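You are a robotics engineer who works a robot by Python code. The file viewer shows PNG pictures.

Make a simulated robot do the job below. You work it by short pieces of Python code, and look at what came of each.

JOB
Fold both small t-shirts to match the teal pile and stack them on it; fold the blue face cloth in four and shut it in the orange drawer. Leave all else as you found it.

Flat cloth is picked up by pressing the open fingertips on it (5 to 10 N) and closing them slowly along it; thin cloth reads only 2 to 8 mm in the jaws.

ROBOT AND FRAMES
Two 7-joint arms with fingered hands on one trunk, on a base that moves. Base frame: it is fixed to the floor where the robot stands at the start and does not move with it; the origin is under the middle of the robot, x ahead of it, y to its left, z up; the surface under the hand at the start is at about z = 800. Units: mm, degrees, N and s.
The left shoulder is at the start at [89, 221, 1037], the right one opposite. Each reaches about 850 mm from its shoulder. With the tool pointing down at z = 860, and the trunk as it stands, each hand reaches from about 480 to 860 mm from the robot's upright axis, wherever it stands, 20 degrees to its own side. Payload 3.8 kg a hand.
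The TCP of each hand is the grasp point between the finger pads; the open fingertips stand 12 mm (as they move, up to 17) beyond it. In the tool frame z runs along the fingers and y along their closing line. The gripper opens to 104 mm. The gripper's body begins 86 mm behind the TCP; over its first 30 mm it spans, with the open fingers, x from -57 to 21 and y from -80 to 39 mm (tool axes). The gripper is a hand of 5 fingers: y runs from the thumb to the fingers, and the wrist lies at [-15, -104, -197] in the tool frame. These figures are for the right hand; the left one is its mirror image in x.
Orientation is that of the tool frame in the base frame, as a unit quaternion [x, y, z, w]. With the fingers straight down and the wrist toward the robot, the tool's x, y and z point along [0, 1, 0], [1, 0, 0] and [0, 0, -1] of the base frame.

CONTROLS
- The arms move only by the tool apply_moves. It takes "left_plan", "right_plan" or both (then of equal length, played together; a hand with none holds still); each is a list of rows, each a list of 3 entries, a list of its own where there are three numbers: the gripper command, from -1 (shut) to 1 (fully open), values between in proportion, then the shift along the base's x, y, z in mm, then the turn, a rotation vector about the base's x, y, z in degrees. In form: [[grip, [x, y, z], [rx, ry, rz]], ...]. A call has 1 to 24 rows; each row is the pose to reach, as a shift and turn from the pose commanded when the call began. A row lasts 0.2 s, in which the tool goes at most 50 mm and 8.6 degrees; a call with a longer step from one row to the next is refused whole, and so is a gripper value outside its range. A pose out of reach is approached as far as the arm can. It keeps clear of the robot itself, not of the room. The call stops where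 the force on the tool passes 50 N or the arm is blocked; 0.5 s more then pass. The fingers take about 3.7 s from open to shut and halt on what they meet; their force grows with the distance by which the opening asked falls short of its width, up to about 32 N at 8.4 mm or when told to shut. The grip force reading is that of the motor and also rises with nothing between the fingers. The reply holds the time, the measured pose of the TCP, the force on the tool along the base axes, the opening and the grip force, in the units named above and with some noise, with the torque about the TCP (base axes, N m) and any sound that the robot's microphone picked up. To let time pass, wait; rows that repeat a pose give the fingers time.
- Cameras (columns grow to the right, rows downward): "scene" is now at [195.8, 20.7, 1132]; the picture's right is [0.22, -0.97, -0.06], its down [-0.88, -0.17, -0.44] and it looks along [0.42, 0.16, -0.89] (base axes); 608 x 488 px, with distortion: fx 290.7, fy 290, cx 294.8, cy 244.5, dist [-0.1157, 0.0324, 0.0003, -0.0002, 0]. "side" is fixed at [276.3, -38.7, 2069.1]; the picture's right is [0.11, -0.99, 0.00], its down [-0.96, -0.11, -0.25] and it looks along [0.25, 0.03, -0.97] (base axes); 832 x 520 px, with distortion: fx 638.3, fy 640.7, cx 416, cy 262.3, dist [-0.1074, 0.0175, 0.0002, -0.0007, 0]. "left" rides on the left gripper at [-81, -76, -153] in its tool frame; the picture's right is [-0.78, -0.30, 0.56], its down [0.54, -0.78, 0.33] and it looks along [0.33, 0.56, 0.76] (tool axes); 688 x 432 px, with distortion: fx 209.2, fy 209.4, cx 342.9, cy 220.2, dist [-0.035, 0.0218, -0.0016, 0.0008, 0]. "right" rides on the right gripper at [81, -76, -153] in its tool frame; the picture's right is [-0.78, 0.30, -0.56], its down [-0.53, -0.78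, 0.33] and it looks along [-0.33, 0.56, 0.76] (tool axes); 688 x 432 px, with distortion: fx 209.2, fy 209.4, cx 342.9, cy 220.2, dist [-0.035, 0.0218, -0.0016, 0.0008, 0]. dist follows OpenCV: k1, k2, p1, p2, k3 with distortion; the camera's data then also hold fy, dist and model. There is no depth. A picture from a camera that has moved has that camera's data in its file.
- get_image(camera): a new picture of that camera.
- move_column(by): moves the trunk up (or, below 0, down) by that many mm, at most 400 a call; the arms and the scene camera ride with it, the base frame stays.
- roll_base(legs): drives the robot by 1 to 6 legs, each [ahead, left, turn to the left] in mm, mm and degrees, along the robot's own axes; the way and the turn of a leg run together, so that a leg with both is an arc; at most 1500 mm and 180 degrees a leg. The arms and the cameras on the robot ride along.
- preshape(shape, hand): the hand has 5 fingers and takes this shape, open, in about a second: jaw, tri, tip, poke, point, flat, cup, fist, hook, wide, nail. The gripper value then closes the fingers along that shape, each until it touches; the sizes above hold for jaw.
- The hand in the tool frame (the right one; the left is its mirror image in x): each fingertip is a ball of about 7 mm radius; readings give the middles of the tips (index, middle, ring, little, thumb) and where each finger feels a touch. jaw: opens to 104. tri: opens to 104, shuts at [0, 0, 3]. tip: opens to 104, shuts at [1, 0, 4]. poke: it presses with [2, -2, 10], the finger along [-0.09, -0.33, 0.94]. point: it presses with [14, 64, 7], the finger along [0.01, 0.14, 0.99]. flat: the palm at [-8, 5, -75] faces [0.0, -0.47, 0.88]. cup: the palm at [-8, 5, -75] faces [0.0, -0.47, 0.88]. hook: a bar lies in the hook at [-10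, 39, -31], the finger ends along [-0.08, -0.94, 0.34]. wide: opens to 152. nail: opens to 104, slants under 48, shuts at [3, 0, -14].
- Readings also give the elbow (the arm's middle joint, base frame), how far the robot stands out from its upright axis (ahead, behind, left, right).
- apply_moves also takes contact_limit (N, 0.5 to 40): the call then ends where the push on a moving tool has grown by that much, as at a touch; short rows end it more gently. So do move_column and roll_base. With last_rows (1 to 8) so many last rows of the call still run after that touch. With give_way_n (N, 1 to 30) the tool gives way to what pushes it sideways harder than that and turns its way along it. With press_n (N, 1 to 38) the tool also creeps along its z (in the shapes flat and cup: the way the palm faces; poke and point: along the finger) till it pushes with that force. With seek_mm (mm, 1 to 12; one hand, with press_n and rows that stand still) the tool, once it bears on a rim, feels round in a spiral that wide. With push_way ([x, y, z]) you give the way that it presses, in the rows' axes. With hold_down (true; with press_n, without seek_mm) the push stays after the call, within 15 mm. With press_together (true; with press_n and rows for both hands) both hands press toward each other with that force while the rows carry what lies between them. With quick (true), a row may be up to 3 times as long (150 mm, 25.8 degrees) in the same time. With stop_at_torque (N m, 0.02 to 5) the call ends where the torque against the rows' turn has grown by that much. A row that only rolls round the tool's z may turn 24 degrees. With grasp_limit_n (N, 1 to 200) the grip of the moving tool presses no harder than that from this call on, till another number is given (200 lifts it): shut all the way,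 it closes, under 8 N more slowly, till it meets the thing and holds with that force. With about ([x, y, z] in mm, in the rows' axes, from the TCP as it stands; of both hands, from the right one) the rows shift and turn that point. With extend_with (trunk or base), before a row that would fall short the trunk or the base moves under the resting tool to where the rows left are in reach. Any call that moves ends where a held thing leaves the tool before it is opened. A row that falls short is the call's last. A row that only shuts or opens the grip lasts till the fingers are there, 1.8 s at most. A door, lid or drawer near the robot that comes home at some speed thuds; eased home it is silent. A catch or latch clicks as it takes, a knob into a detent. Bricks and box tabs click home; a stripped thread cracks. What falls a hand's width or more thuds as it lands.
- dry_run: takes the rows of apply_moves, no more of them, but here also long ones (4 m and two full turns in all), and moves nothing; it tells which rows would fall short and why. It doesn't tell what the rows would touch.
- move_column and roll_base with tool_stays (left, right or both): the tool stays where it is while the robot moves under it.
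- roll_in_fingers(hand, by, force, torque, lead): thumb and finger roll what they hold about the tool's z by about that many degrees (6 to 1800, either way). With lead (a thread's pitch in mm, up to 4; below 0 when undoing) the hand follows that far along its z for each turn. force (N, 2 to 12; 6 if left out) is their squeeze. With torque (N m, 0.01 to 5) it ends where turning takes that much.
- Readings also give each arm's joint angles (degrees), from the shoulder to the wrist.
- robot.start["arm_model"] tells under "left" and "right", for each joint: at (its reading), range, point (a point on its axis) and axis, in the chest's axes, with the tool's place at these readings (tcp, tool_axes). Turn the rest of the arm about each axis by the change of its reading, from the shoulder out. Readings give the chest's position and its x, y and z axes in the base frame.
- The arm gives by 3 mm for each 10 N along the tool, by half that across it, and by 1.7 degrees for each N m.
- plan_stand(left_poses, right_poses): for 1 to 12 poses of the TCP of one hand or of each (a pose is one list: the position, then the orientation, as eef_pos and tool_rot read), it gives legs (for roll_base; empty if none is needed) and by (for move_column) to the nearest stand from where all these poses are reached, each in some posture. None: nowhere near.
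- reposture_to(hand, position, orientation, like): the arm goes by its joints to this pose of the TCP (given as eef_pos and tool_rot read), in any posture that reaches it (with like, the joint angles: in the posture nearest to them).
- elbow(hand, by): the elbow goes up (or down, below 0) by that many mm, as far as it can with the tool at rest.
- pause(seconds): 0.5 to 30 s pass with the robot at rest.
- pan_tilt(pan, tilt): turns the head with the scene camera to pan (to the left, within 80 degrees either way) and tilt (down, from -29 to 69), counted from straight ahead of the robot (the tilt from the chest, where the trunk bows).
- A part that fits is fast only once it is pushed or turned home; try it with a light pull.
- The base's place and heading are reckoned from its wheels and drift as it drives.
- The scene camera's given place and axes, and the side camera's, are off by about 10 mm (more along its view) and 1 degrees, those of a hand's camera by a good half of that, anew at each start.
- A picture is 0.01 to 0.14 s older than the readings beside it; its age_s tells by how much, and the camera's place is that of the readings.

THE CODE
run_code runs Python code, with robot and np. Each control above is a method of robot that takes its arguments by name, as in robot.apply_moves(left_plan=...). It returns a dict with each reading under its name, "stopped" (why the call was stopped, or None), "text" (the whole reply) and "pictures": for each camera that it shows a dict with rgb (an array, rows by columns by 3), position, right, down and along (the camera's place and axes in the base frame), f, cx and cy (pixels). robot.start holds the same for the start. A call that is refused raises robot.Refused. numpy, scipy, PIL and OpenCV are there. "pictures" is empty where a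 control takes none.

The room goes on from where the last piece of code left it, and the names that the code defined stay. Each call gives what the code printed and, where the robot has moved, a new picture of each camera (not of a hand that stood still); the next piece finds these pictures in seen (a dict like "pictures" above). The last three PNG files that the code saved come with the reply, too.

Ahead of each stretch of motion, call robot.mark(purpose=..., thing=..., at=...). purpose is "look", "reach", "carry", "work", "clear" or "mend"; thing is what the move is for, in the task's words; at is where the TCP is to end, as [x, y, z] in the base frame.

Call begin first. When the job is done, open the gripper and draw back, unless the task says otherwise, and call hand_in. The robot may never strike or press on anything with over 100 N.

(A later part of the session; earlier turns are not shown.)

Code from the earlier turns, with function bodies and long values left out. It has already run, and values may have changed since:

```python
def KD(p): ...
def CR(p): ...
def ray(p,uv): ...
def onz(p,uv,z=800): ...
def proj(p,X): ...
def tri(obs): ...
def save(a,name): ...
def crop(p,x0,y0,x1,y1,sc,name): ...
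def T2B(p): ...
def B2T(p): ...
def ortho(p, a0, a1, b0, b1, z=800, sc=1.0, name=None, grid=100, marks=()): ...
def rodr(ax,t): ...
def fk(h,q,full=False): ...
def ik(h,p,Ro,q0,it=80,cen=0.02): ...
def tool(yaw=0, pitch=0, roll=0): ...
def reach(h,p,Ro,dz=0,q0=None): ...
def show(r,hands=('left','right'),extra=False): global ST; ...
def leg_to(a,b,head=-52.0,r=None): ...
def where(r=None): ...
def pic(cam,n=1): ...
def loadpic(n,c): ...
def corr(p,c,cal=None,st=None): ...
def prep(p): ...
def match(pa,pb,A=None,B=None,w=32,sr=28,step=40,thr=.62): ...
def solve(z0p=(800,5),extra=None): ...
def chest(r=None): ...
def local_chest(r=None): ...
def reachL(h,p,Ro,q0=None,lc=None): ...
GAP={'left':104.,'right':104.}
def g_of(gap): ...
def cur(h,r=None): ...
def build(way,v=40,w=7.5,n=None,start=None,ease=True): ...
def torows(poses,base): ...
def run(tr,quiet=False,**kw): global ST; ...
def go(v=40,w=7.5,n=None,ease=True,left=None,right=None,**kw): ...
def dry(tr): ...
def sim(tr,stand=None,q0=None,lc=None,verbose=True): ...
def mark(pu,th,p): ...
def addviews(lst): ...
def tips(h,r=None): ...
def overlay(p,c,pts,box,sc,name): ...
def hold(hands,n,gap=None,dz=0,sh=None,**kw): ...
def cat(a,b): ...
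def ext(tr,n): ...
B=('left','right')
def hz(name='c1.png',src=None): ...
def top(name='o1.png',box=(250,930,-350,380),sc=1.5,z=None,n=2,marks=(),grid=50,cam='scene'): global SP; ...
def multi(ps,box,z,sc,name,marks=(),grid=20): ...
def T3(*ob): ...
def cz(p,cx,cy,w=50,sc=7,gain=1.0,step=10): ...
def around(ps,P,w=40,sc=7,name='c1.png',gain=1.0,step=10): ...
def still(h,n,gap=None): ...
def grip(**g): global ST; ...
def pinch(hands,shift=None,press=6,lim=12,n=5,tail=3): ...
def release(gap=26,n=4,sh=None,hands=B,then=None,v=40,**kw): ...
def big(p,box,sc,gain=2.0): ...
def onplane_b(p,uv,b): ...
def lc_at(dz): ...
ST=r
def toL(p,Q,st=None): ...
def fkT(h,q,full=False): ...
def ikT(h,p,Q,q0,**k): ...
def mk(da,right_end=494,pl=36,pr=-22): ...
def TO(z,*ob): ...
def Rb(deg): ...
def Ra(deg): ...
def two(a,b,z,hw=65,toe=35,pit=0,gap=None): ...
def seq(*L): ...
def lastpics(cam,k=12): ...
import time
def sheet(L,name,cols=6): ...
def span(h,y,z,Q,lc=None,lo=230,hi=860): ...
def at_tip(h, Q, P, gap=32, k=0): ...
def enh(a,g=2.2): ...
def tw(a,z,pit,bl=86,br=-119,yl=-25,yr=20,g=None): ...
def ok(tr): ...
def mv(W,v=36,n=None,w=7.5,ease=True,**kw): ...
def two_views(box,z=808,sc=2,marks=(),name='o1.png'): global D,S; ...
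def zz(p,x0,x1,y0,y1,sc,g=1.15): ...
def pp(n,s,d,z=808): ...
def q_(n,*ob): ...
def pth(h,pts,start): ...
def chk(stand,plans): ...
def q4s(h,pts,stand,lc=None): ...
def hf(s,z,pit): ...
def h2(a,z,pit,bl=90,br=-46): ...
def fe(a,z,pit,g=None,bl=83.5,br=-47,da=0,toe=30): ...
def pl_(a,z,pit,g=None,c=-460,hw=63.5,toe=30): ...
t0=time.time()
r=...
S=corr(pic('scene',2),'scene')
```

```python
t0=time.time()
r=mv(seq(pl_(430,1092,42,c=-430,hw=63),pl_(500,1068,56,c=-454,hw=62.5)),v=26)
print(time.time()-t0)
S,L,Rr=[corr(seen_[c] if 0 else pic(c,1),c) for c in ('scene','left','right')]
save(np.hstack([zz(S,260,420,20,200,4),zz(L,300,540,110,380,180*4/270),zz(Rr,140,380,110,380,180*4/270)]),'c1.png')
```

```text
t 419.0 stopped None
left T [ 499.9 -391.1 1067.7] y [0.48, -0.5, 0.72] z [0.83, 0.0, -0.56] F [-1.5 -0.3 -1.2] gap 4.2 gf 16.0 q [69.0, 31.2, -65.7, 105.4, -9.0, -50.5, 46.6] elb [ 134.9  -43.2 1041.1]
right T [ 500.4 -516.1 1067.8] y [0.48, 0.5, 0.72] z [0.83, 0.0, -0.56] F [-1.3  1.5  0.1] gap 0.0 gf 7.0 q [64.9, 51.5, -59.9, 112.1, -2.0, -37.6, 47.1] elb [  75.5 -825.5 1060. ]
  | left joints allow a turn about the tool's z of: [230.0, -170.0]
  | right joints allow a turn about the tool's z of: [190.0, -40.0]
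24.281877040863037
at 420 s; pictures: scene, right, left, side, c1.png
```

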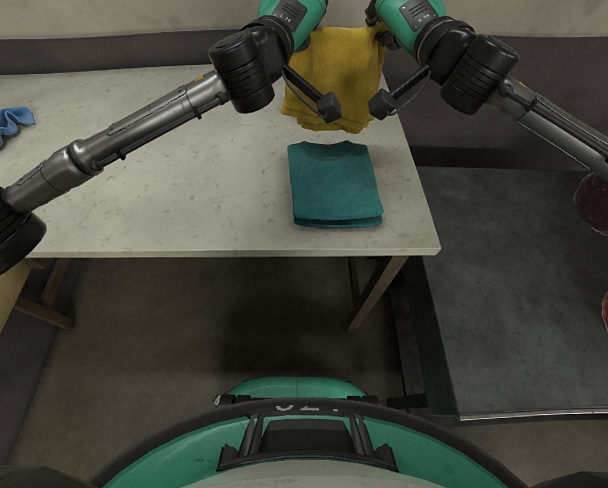

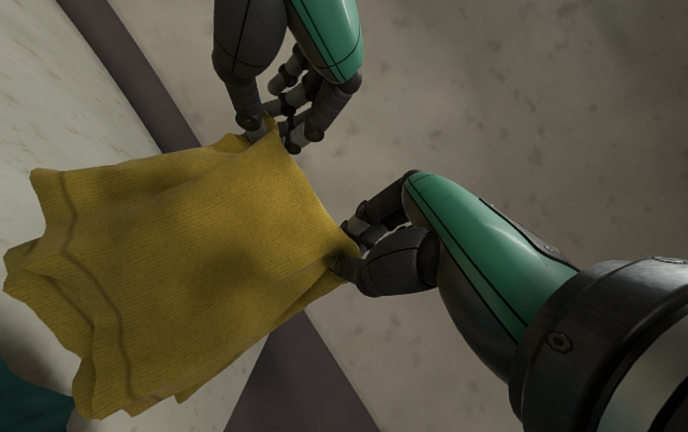

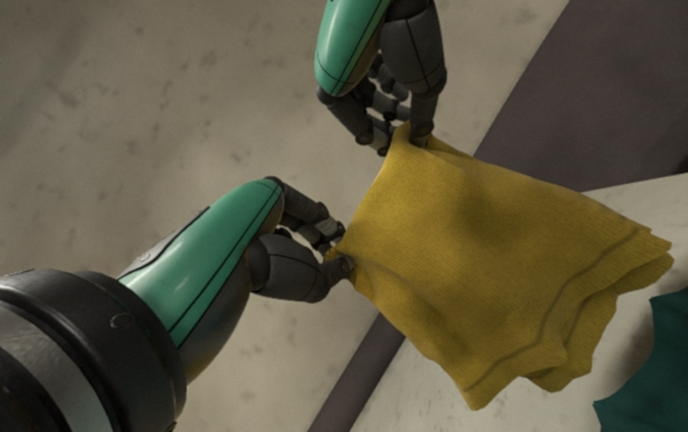

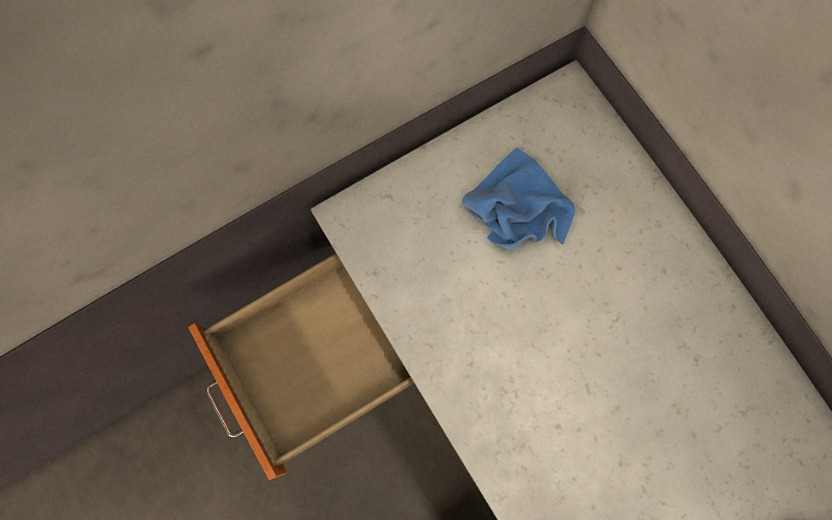

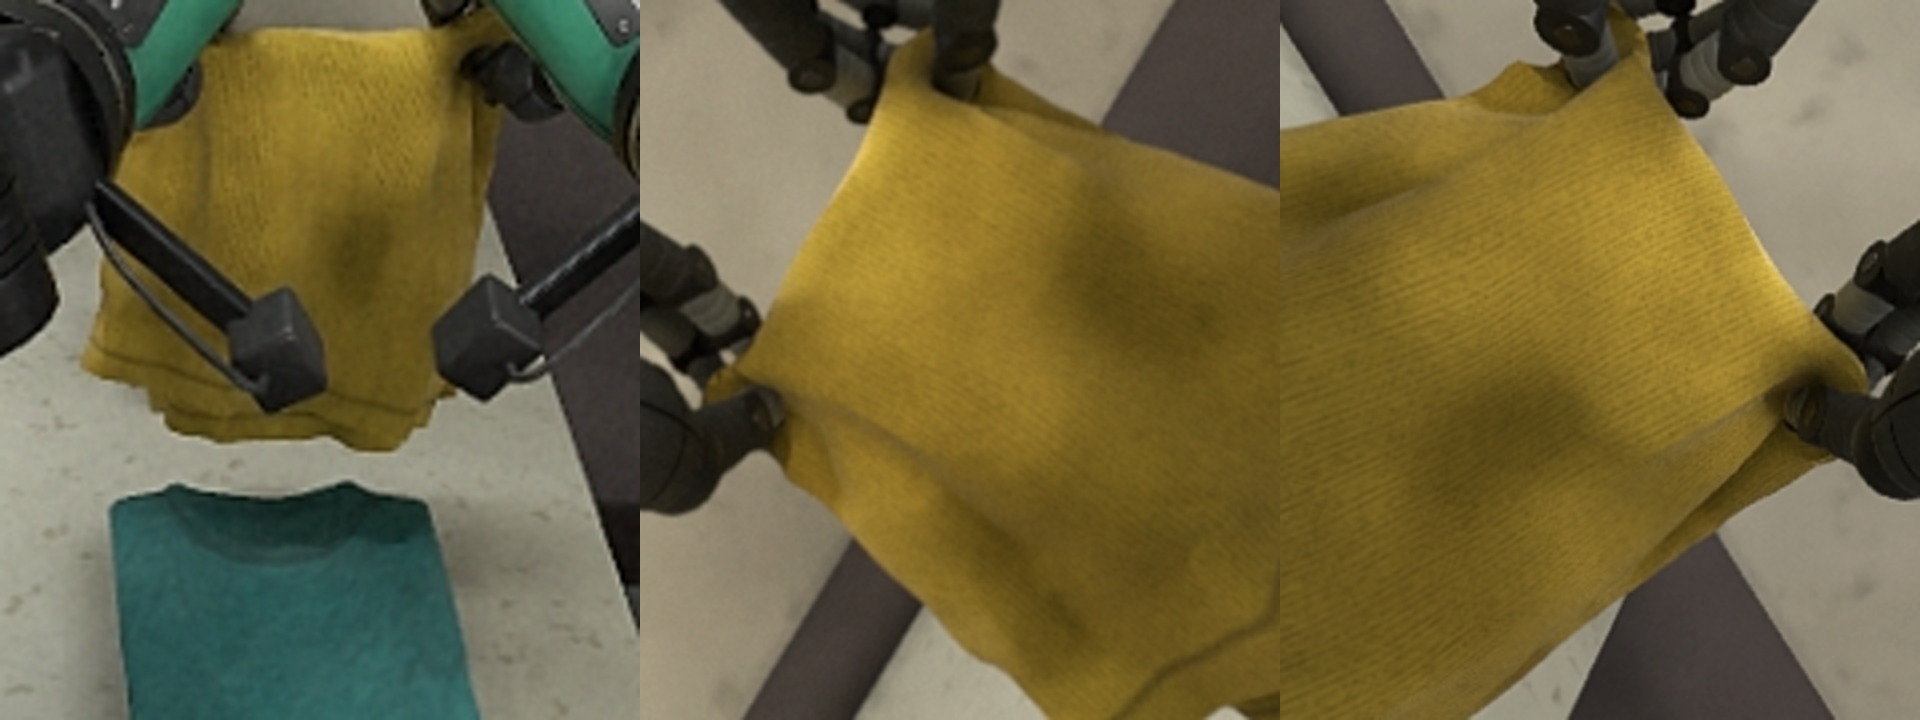

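```python
q_('hem L corner',(S,(281,112)),(L,(473,409)),(Rr,(33,170)))
q_('hem R',(S,(359,132)),(L,(671,262)),(Rr,(92,419)))
q_('hem mid-left',(S,(302,128)),(L,(557,392)),(Rr,(4,290)))
ortho(S,230,700,-680,-250,z=835,sc=2,name='o1.png',grid=50)
```

```text
hem L corner [ 479.3 -355.1  926.9] [1.3, 1.1, 2.3]
hem R [ 477.9 -512.3  882.1] [2.4, 2.3, 2.2]
hem mid-left [ 504.5 -399.3  862.6] [8.2, 5.5, 12.5]
at 420 s; pictures: o1.png
```

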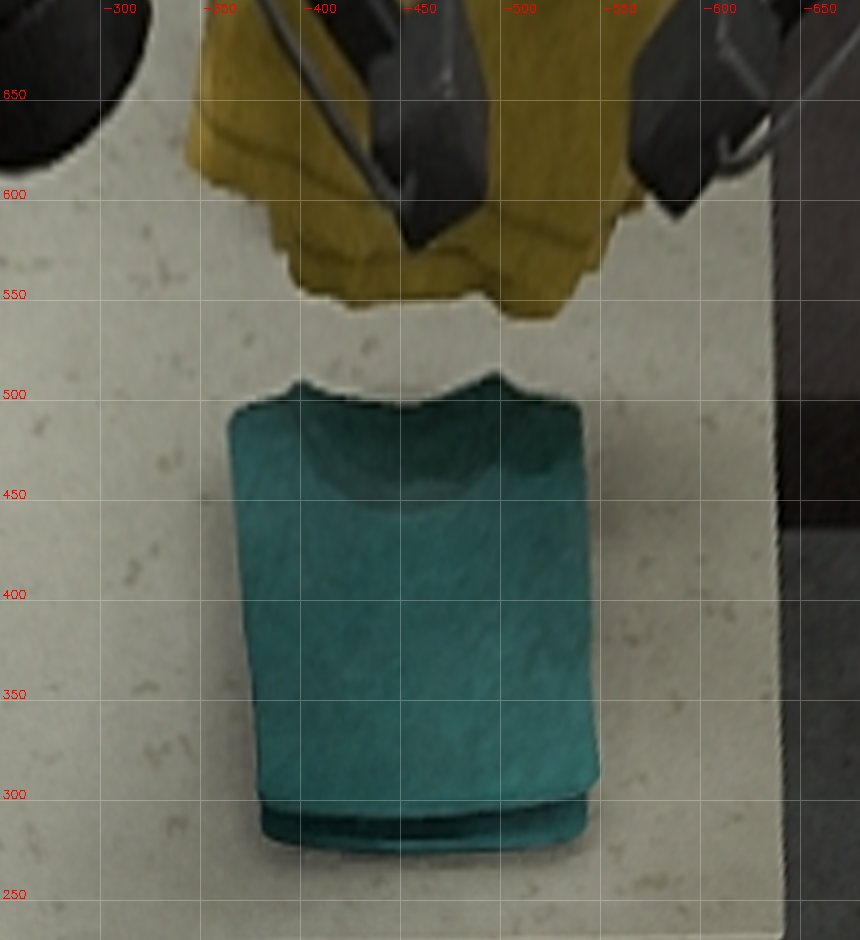

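```python
t0=time.time()
mark('carry','yellow t-shirt',(310,-464,858))
def P_(a,z,pit,c,da=0): 
    d=pl_(a,z,pit,c=c,hw=62.5);d['left'][0][0]-=da;d['right'][0][0]+=da;return d
r=mv(seq(P_(562,1050,56,-452),P_(540,1014,56,-452),P_(490,982,56,-454),P_(430,956,56,-457,1),P_(370,914,54,-460,2),P_(332,880,50,-463,2),P_(314,862,48,-464,3)),v=20)
print(time.time()-t0)
S=corr(pic('scene',2),'scene');ortho(S,230,600,-620,-300,z=855,sc=2.6,name='o1.png',grid=50)
```

```text
t 425.3 stopped None
left T [ 310.8 -401.   863.1] y [0.58, -0.49, 0.65] z [0.74, -0.0, -0.67] F [-0.3 -0.5  0. ] gap 4.2 gf 15.9 q [35.8, 37.2, -75.7, 123.1, -42.7, -61.0, 60.5] elb [ 22.9 -18.1 940.9]
right T [ 316.5 -526.4  862.5] y [0.58, 0.5, 0.64] z [0.74, -0.0, -0.67] F [-0.6  1.1  1.1] gap 0.0 gf 7.5 q [18.8, 63.0, -55.3, 131.2, -45.4, -43.5, 72.7] elb [ -55.7 -862.5 1008.9]
  | left joints allow a turn about the tool's z of: [290.0, -110.0]
  | right joints allow a turn about the tool's z of: [150.0, -280.0]
55.60527205467224
at 425 s; pictures: scene, right, left, side, o1.png
```

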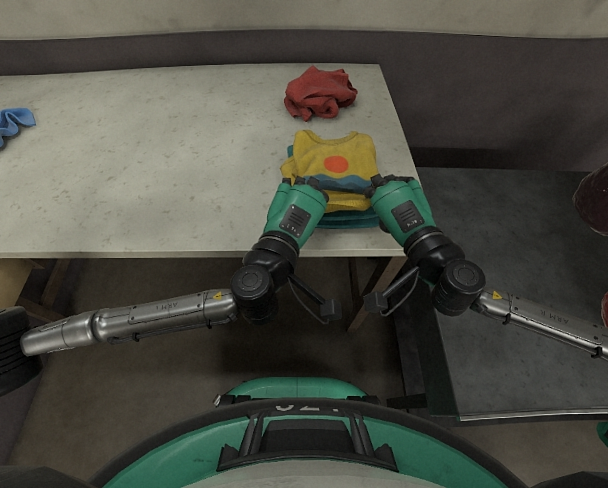

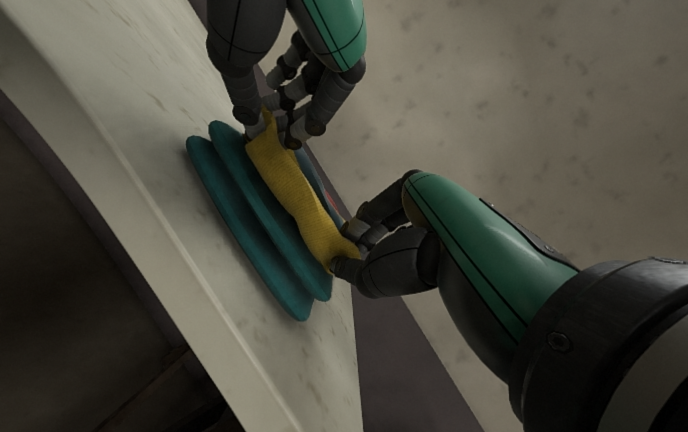

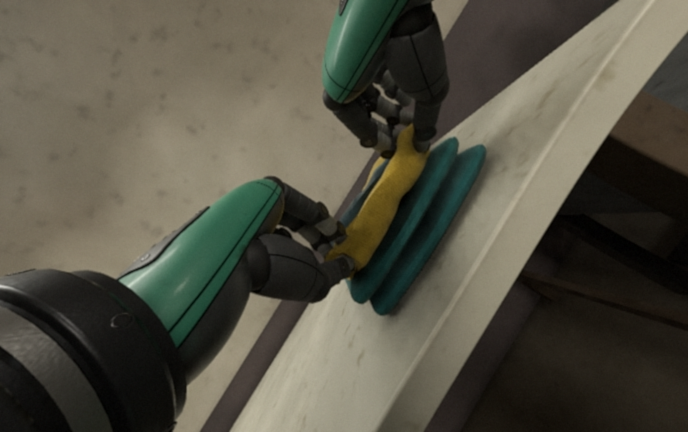

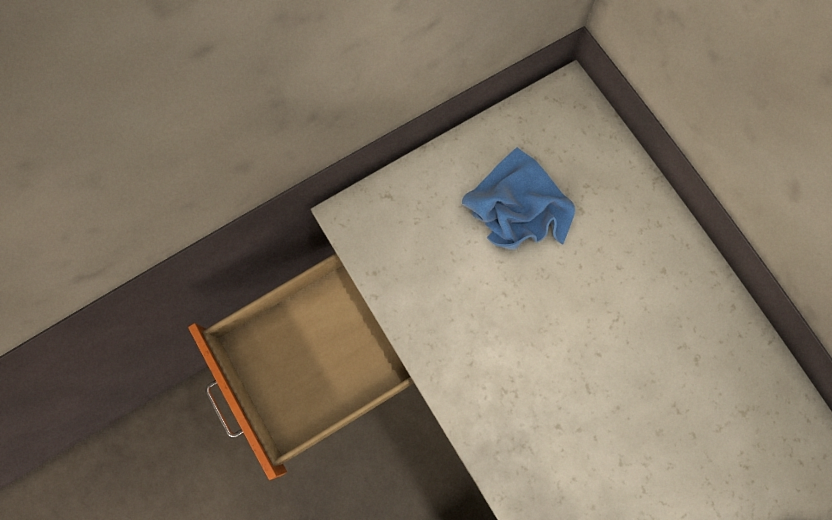

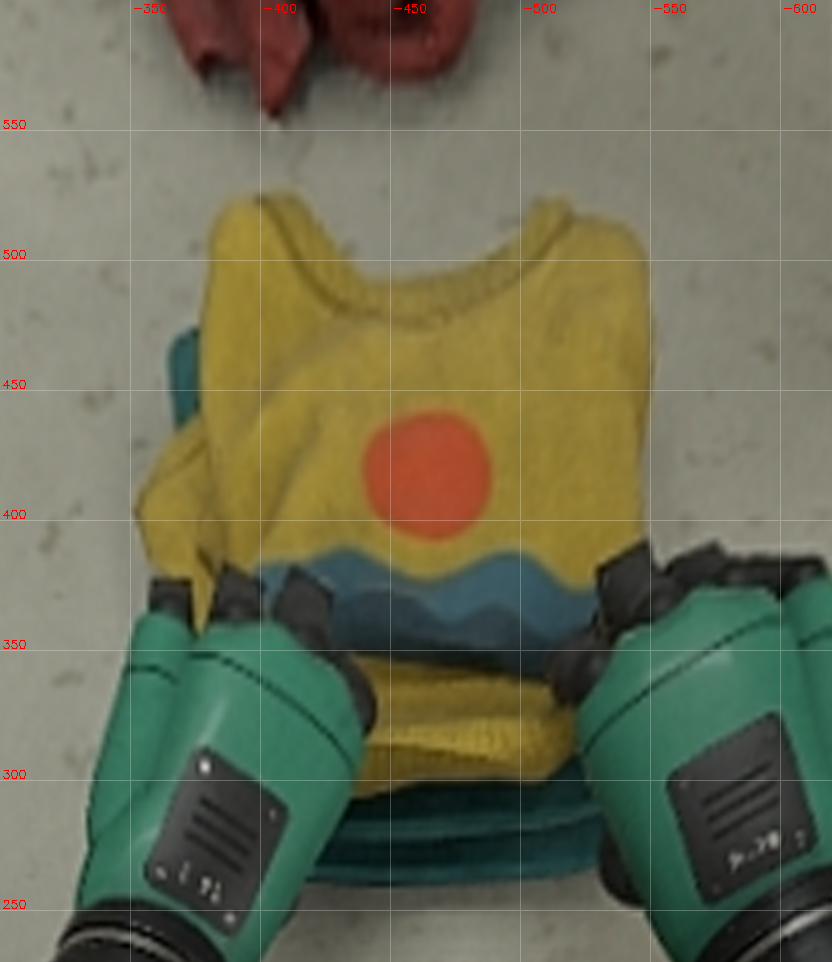

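```python
t0=time.time()
mark('clear','yellow t-shirt',(255,-400,900))
st={h:cur(h) for h in B}
a={h:[(st[h][0]+[-0.6*(i+1),0,0.6*(i+1)],st[h][1],6*(i+1)) for i in range(4)] for h in B}
GAPo=dict(GAP);GAP.update(left=24,right=24)
b=build(dict(left=[(st['left'][0]+[-34,14,4],None,28),([255,-360,900],Rb(36)@tool(-30),32),([270,-300,945],Rb(15)@tool(-35),32)],
             right=[(st['right'][0]+[-34,-14,4],None,28),([258,-560,900],Rb(36)@tool(30),32),([275,-590,945],Rb(15)@tool(35),32)]),v=22,start={h:a[h][-1][:2] for h in B});GAP.update(GAPo)
tr=cat(a,b);sim(tr)
if ok(tr): r=run(tr)
print(time.time()-t0)
S,L,Rr=[corr(pic(c,2),c) for c in ('scene','left','right')]
ortho(S,230,600,-620,-300,z=865,sc=2.6,name='o1.png',grid=50)
```

```text
left bad [(9, 8), (10, 8)] of 13 elbow min 909 margin 0 q [ 39.  55. -42. 143.  35. -73.  31.]
right bad [(7, 7), (8, 19), (9, 19), (10, 12)] of 13 elbow min 1010 margin 0 q [ -9.  96.   6. 142.  50. -37.  36.]
left hand would fall short: row 10, 11, 12, 13 (row 10: joint 4 at its end (1 is at the shoulder); short by 15.0 mm and 4.0 degrees; another posture of the arm reaches the last pose; with extend_with the robot looks for a place from which the rows are in reach)
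right hand would fall short: row 8, 9, 10, 11, 12, 13 (row 8: joint 4 at its end (1 is at the shoulder); short by 8.0 mm and 2.0 degrees; another posture of the arm reaches the last pose; with extend_with the robot looks for a place from which the rows are in reach)
left fingertips at the last pose, as now bent (base frame): [[-76.0, -412.0, 941.0], [-58.0, -408.0, 943.0], [-43.0, -399.0, 949.0], [-30.0, -398.0, 963.0], [-73.0, -394.0, 942.0]]
right fingertips at the last pose, as now bent (base frame): [[-282.0, -578.0, 941.0], [-291.0, -594.0, 943.0], [-304.0, -605.0, 949.0], [-308.0, -618.0, 963.0], [-302.0, -577.0, 940.0]]
0.9843809604644775
at 425 s; pictures: scene, side, o1.png
```

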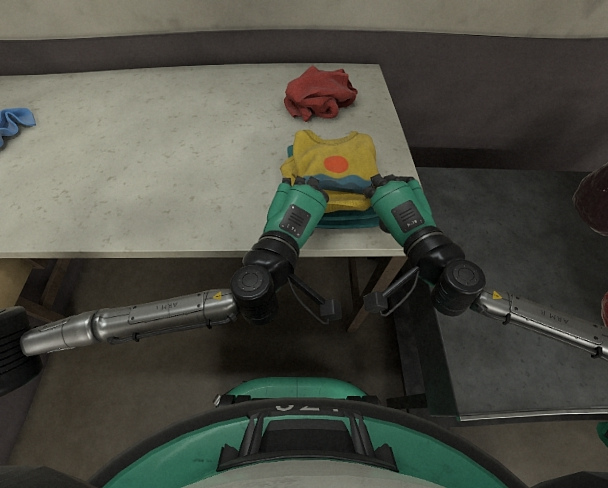

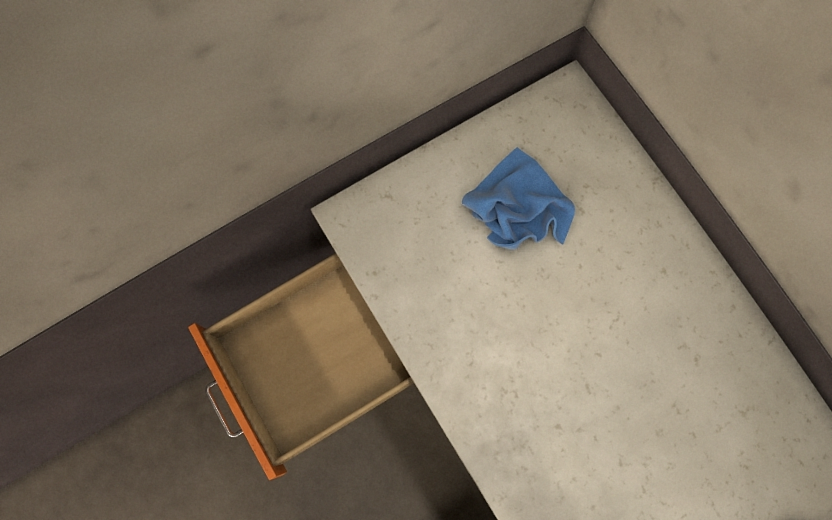

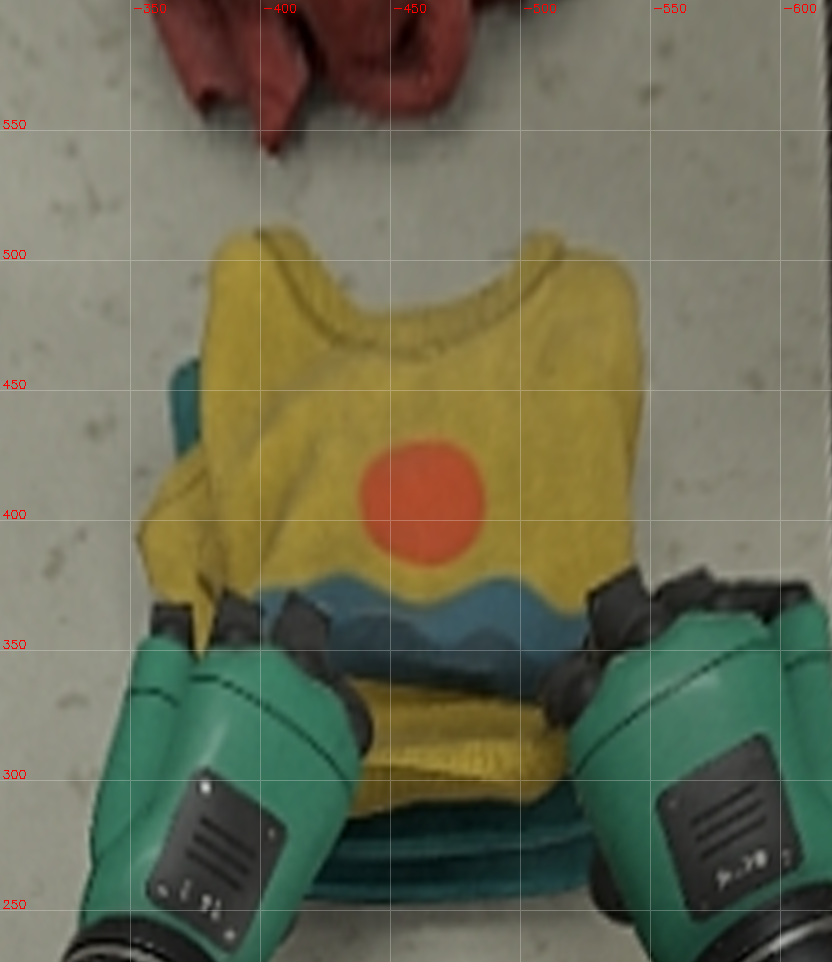

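```python
t0=time.time()
GAPo=dict(GAP);GAP.update(left=24,right=24)
b=build(dict(left=[(st['left'][0]+[-22,24,4],None,28),(st['left'][0]+[-22,60,30],Rb(42)@tool(-30),32),([340,-280,945],Rb(25)@tool(-40),32)],
             right=[(st['right'][0]+[-22,-24,4],None,28),(st['right'][0]+[-18,-56,30],Rb(42)@tool(30),32),([350,-610,945],Rb(25)@tool(40),32)]),v=22,start={h:a[h][-1][:2] for h in B});GAP.update(GAPo)
tr=cat(a,b);sim(tr)
if ok(tr): r=run(tr)
print(time.time()-t0)
S,L,Rr=[corr(pic(c,2),c) for c in ('scene','left','right')]
ortho(S,230,600,-620,-300,z=865,sc=2.6,name='o1.png',grid=50)
```

```text
left bad [] of 13 elbow min 910 margin 3 q [ 45.  60. -48. 133.  33. -55.  24.]
right bad [] of 13 elbow min 1010 margin 4 q [ 40.  81. -42. 129.  51. -34.  15.]
t 429.7 stopped None
left T [ 340.6 -279.6  944.6] y [0.69, -0.65, 0.32] z [0.42, -0.0, -0.91] F [-1.5 -0.1 -0.6] gap 30.5 gf 0.1 q [59.5, 64.5, -62.7, 132.9, 32.4, -50.5, 31.5] elb [  23.6   80.6 1075. ]
right T [ 350.4 -609.8  945. ] y [0.69, 0.64, 0.33] z [0.43, 0.0, -0.9] F [-0.5  0.8  0. ] gap 30.0 gf 0.1 q [39.9, 81.3, -42.2, 129.3, 50.4, -33.6, 14.7] elb [ -49.9 -898.9 1115. ]
  | left joints allow a turn about the tool's z of: [220.0, -80.0]
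  | right joints allow a turn about the tool's z of: [100.0, -200.0]
35.65052676200867
at 430 s; pictures: scene, right, left, side, o1.png
```

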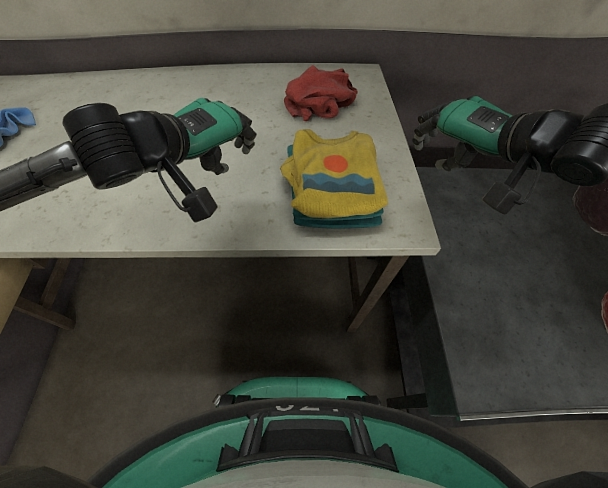

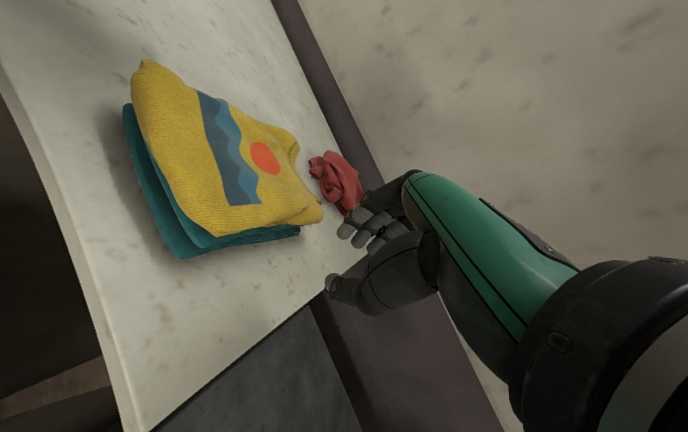

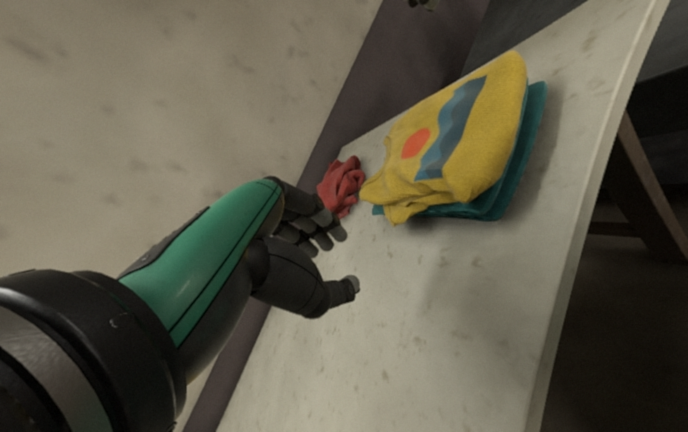

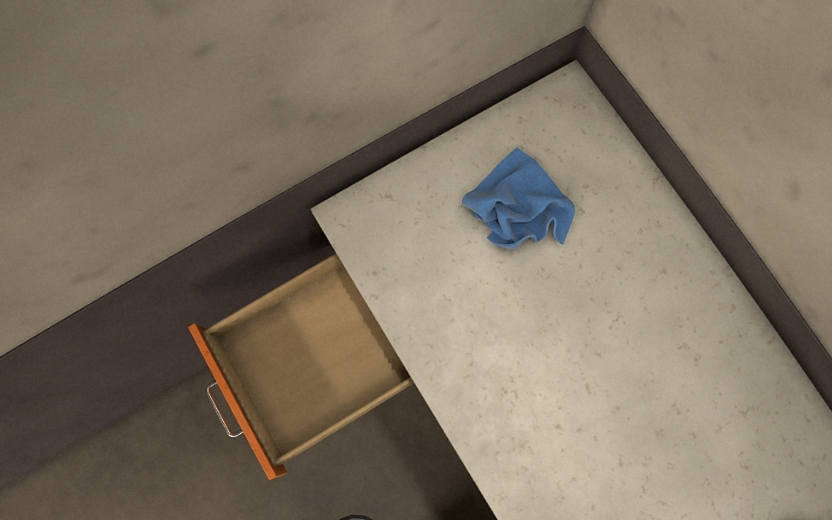

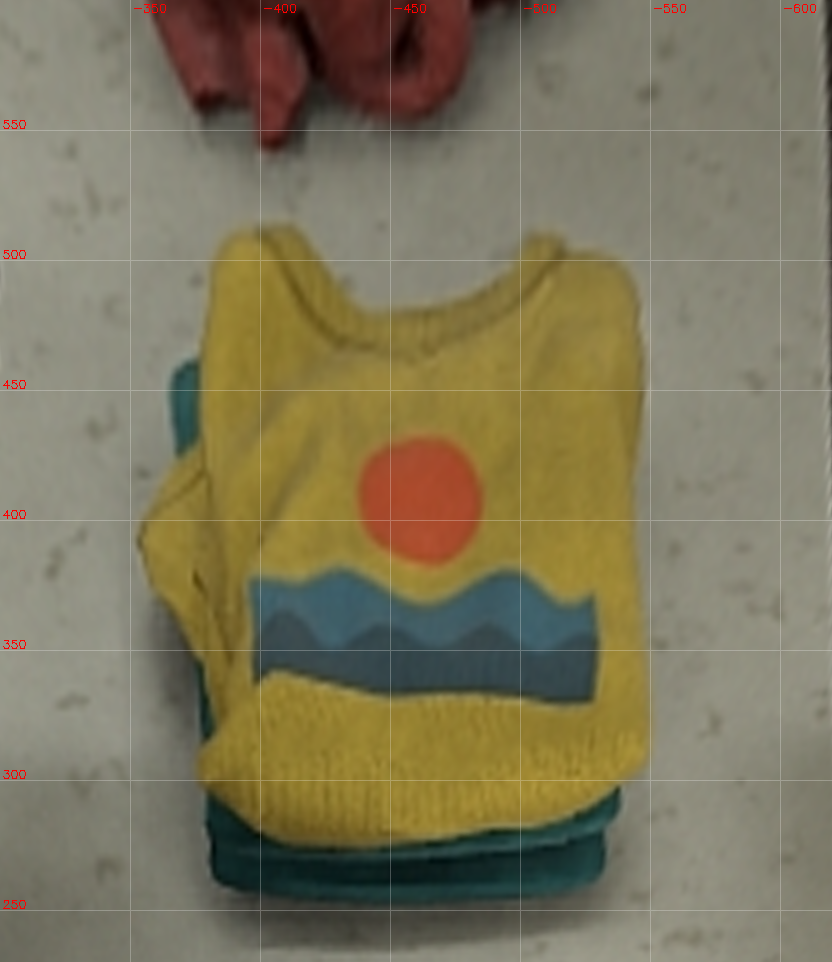

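```python
import time
S=corr(pic('scene',2),'scene');save(zz(S,0,608,0,488,2,1.0),'s.png')
ortho(S,230,950,-700,-150,z=815,sc=1.5,name='o1.png',grid=50)
print(where(),cur('left')[0],cur('right')[0])
```

```text
[-151.6 -388.9    0.1] [ 340.6 -279.6  944.6] [ 350.4 -609.8  945. ]
at 430 s; pictures: s.png, o1.png
```

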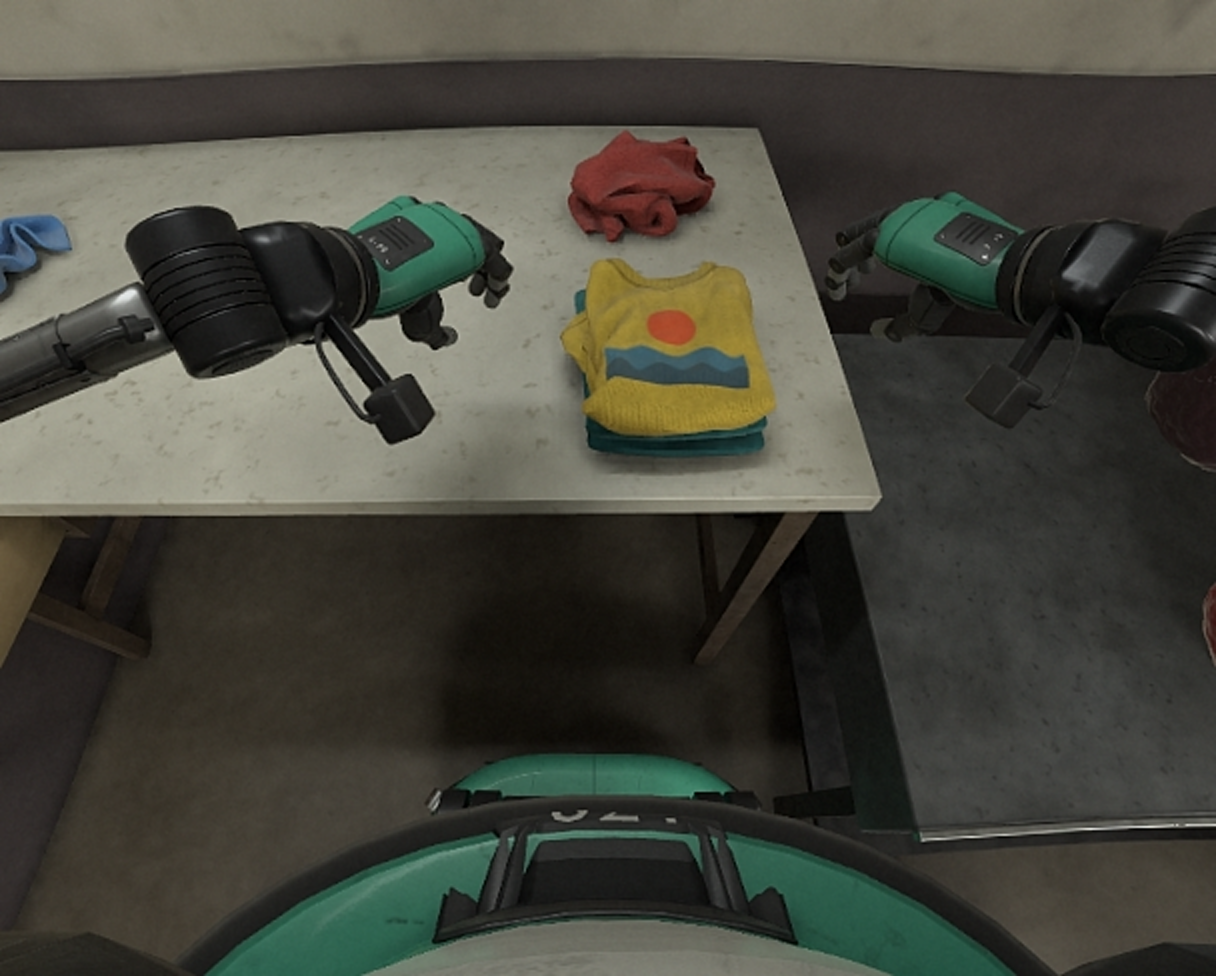

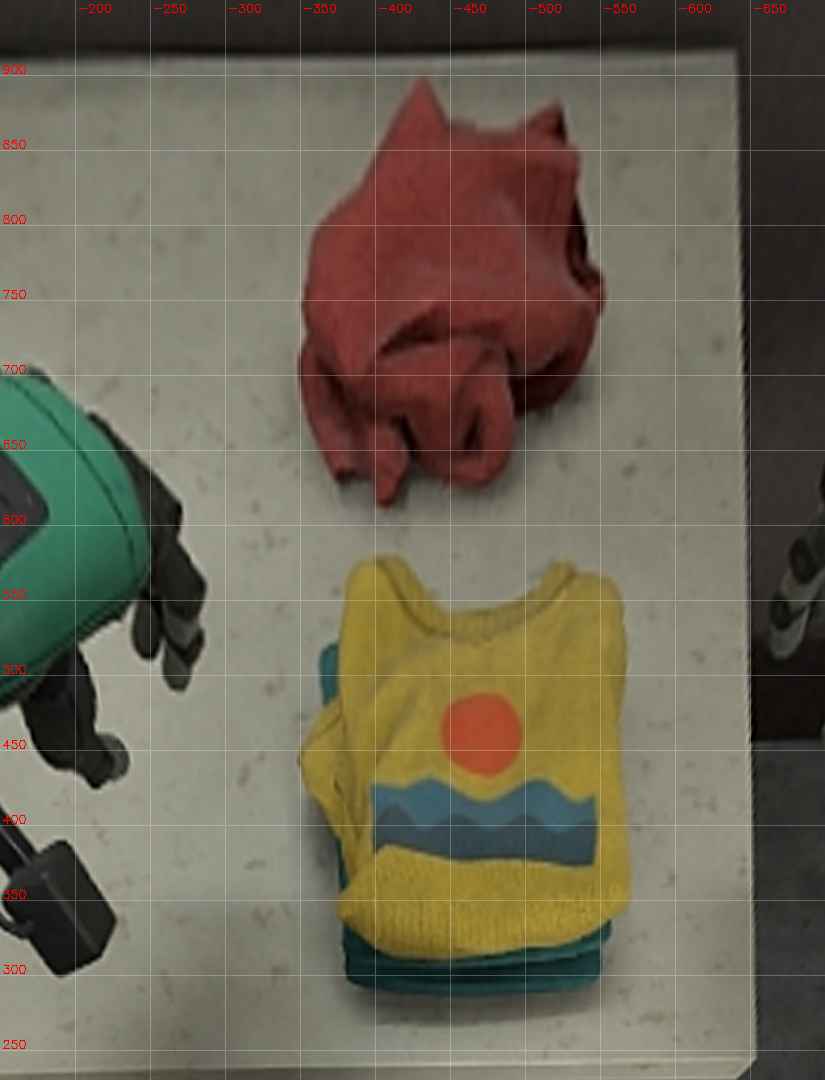

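```python
Lp=corr(pic('left',2),'left');Rp=corr(pic('right',2),'right')
save(np.vstack([zz(Lp,150,688,60,432,2),zz(Rp,0,538,60,432,2)]),'h.png')
save(zz(S,260,400,50,240,6),'s.png')
print(tips('left').round(),tips('right').round())
```

```text
[[ 355. -299.  947.]
 [ 364. -286.  952.]
 [ 373. -273.  959.]
 [ 377. -262.  975.]
 [ 325. -265.  935.]] [[ 366. -591.  948.]
 [ 374. -604.  952.]
 [ 383. -616.  960.]
 [ 387. -626.  976.]
 [ 335. -624.  934.]]
at 430 s; pictures: h.png, s.png
```

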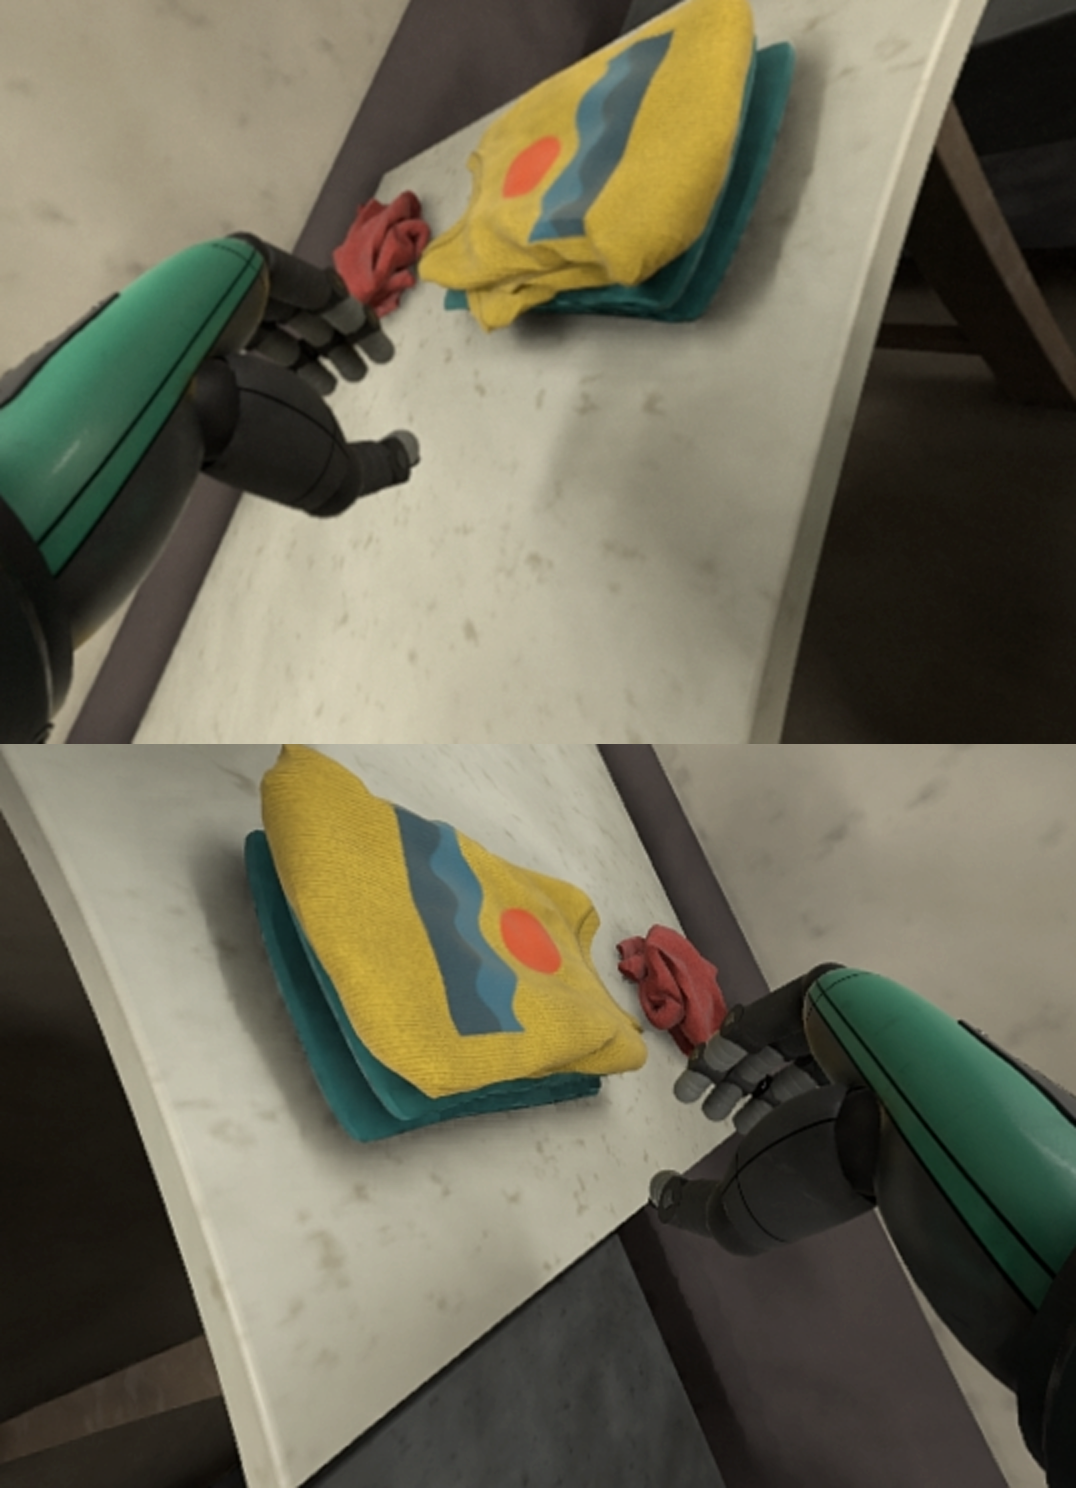

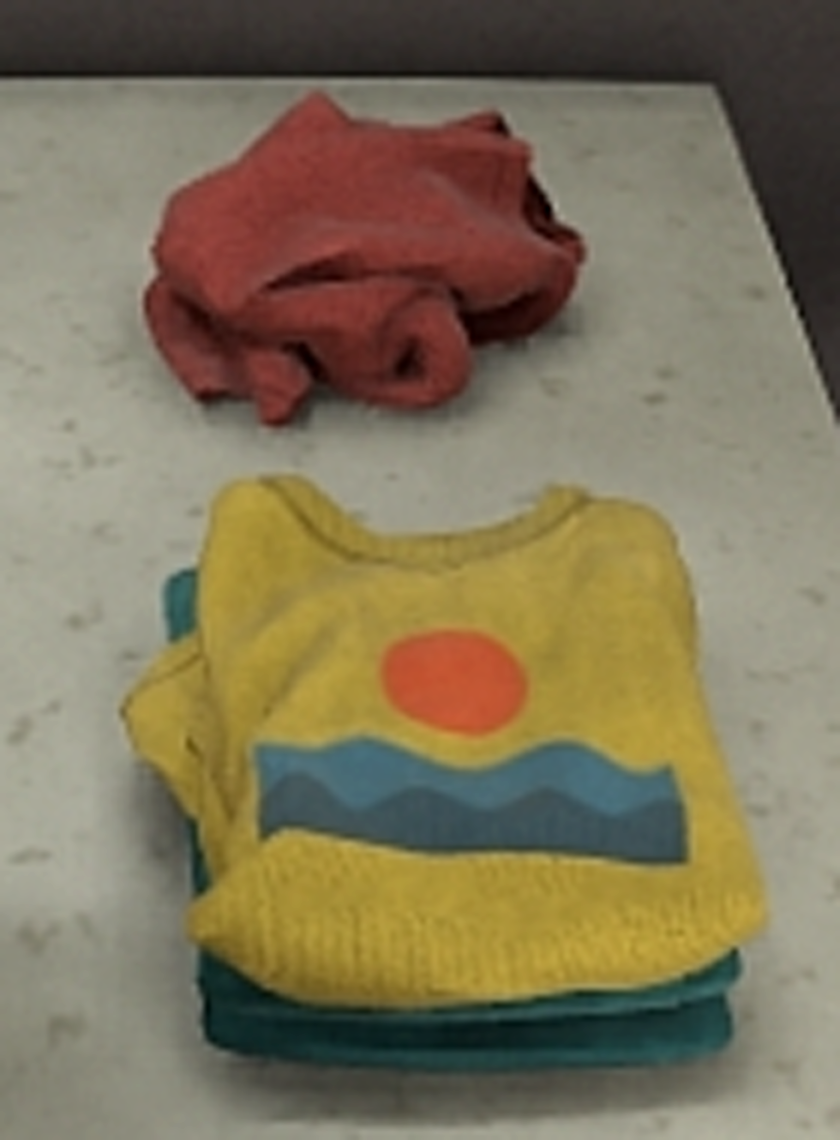

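```python
q_('corner',(Lp,(395,224)),(S,(280.8,168.7)))
q_('foldL',(Lp,(150+637/2,60+281/2)),(S,(260+190/6,50+925/6)),(Rp,(285/2,60+(748-744)/2)))
q_('tealFL',(Lp,(150+447/2,60+308/2)),(S,(260+165/6,50+590/6)))
Q=tool(-70,15)
W=dict(left=[(at_tip('left',Q,[405,-325,862],30,1),Q,30),(at_tip('left',Q,[405,-340,847],30,1),Q,30),(at_tip('left',Q,[405,-376,847],30,1),Q,30)])
print(W['left'][-1][0],ok(build(W,v=20)))
p=W['left'][-1][0]
print((p+np.array(ST['left_fingertips'])@Q.T).round())
Sd=corr(pic('side',2),'side');save(zz(Sd,0,832,0,520,1.5,1),'s.png')
```

```text
corner [ 418.8 -352.6  838.5] [1.2, 1.2]
foldL [ 299.2 -376.9  866.7] [0.8, 1.8, 1.9]
tealFL [ 479.3 -364.6  841. ] [1.8, 1.8]
[ 387.  -358.8  845.2] True
[[ 389. -383.  848.]
 [ 405. -377.  848.]
 [ 421. -370.  851.]
 [ 434. -363.  863.]
 [ 379. -339.  837.]]
at 430 s; pictures: scene, side, s.png
```

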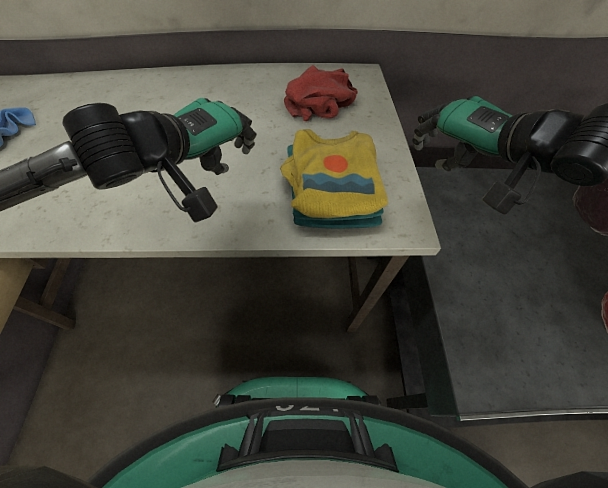

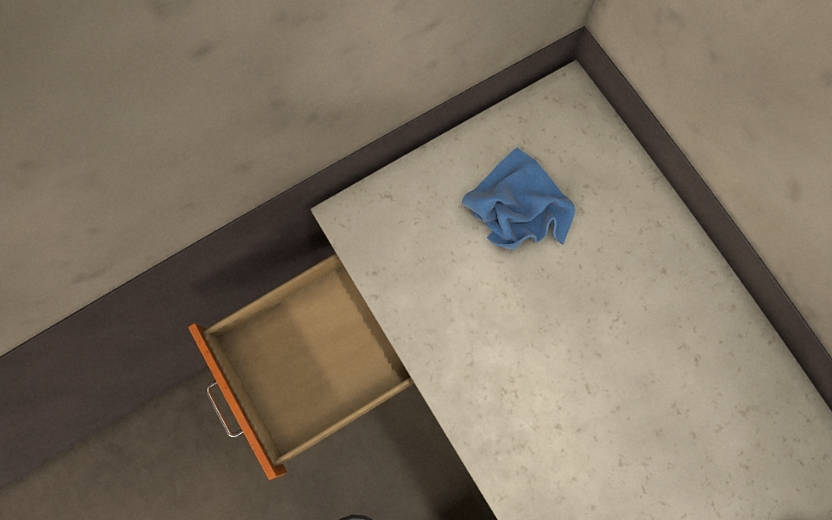

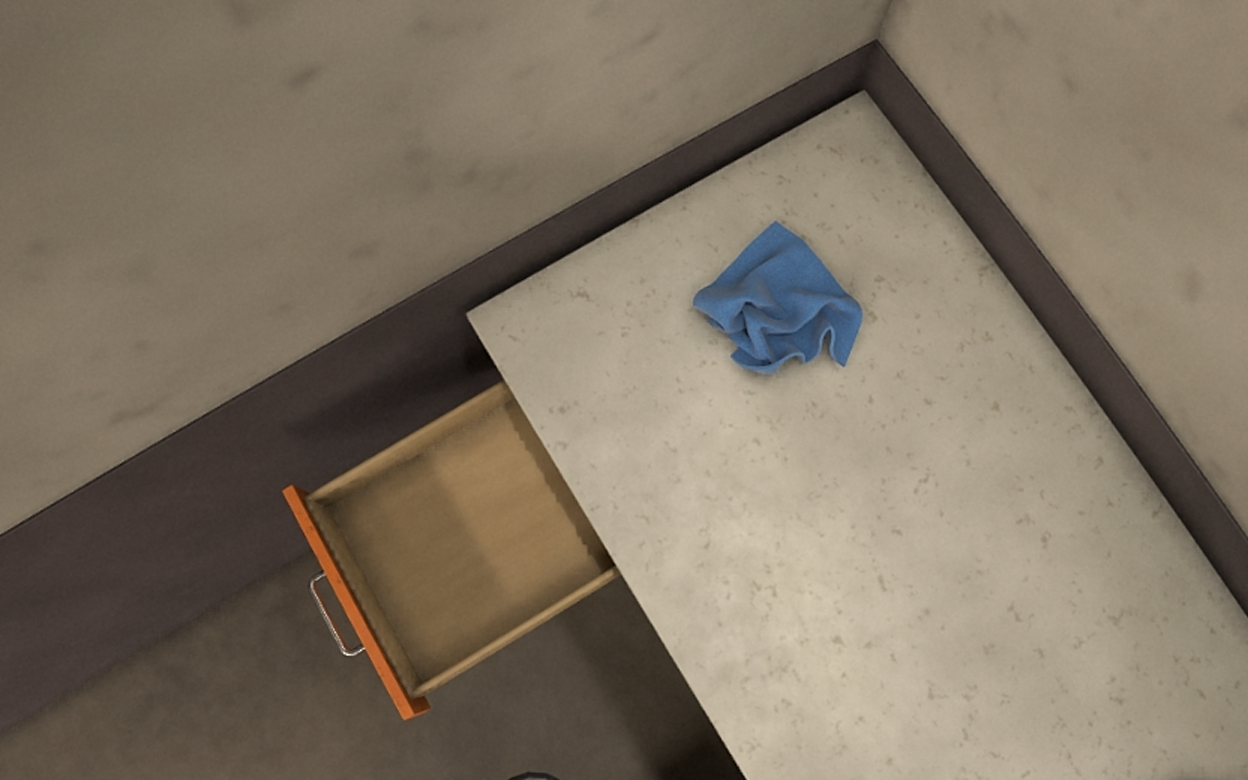

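```python
Q=tool(-84,14)
W=dict(left=[(at_tip('left',Q,[412,-322,868],30,1),Q,30),(at_tip('left',Q,[412,-336,842],30,1),Q,30),(at_tip('left',Q,[412,-354,846],30,1),Q,30),(at_tip('left',Q,[412,-378,852],30,1),Q,30)])
tr=build(dict(left=W['left'][:2]),v=30)
GAP['left']=30
tr2=build(dict(left=W['left'][2:]),v=10,start=dict(left=tr['left'][-1][:2]),ease=False)
tr=cat(tr,tr2)
mark('work','yellow t-shirt on the teal pile (tuck in the hem corner)',W['left'][-1][0])
if ok(tr): r=run(tr)
print(tips('left').round())
```

```text
t 432.9 stopped None
left T [ 398.4 -357.4  849.9] y [0.11, -0.97, 0.23] z [0.02, -0.23, -0.97] F [-1.8 -0.1  0. ] gap 30.8 gf 0.0 q [68.4, 35.3, -69.2, 77.9, 108.1, -55.4, -59.2] elb [ 124.9  -25.  1042.1]
  | left joints allow a turn about the tool's z of: [70.0, -220.0]
[[ 396. -380.  851.]
 [ 412. -378.  852.]
 [ 429. -375.  856.]
 [ 443. -373.  868.]
 [ 396. -336.  842.]]
at 433 s; pictures: scene, left, side
```

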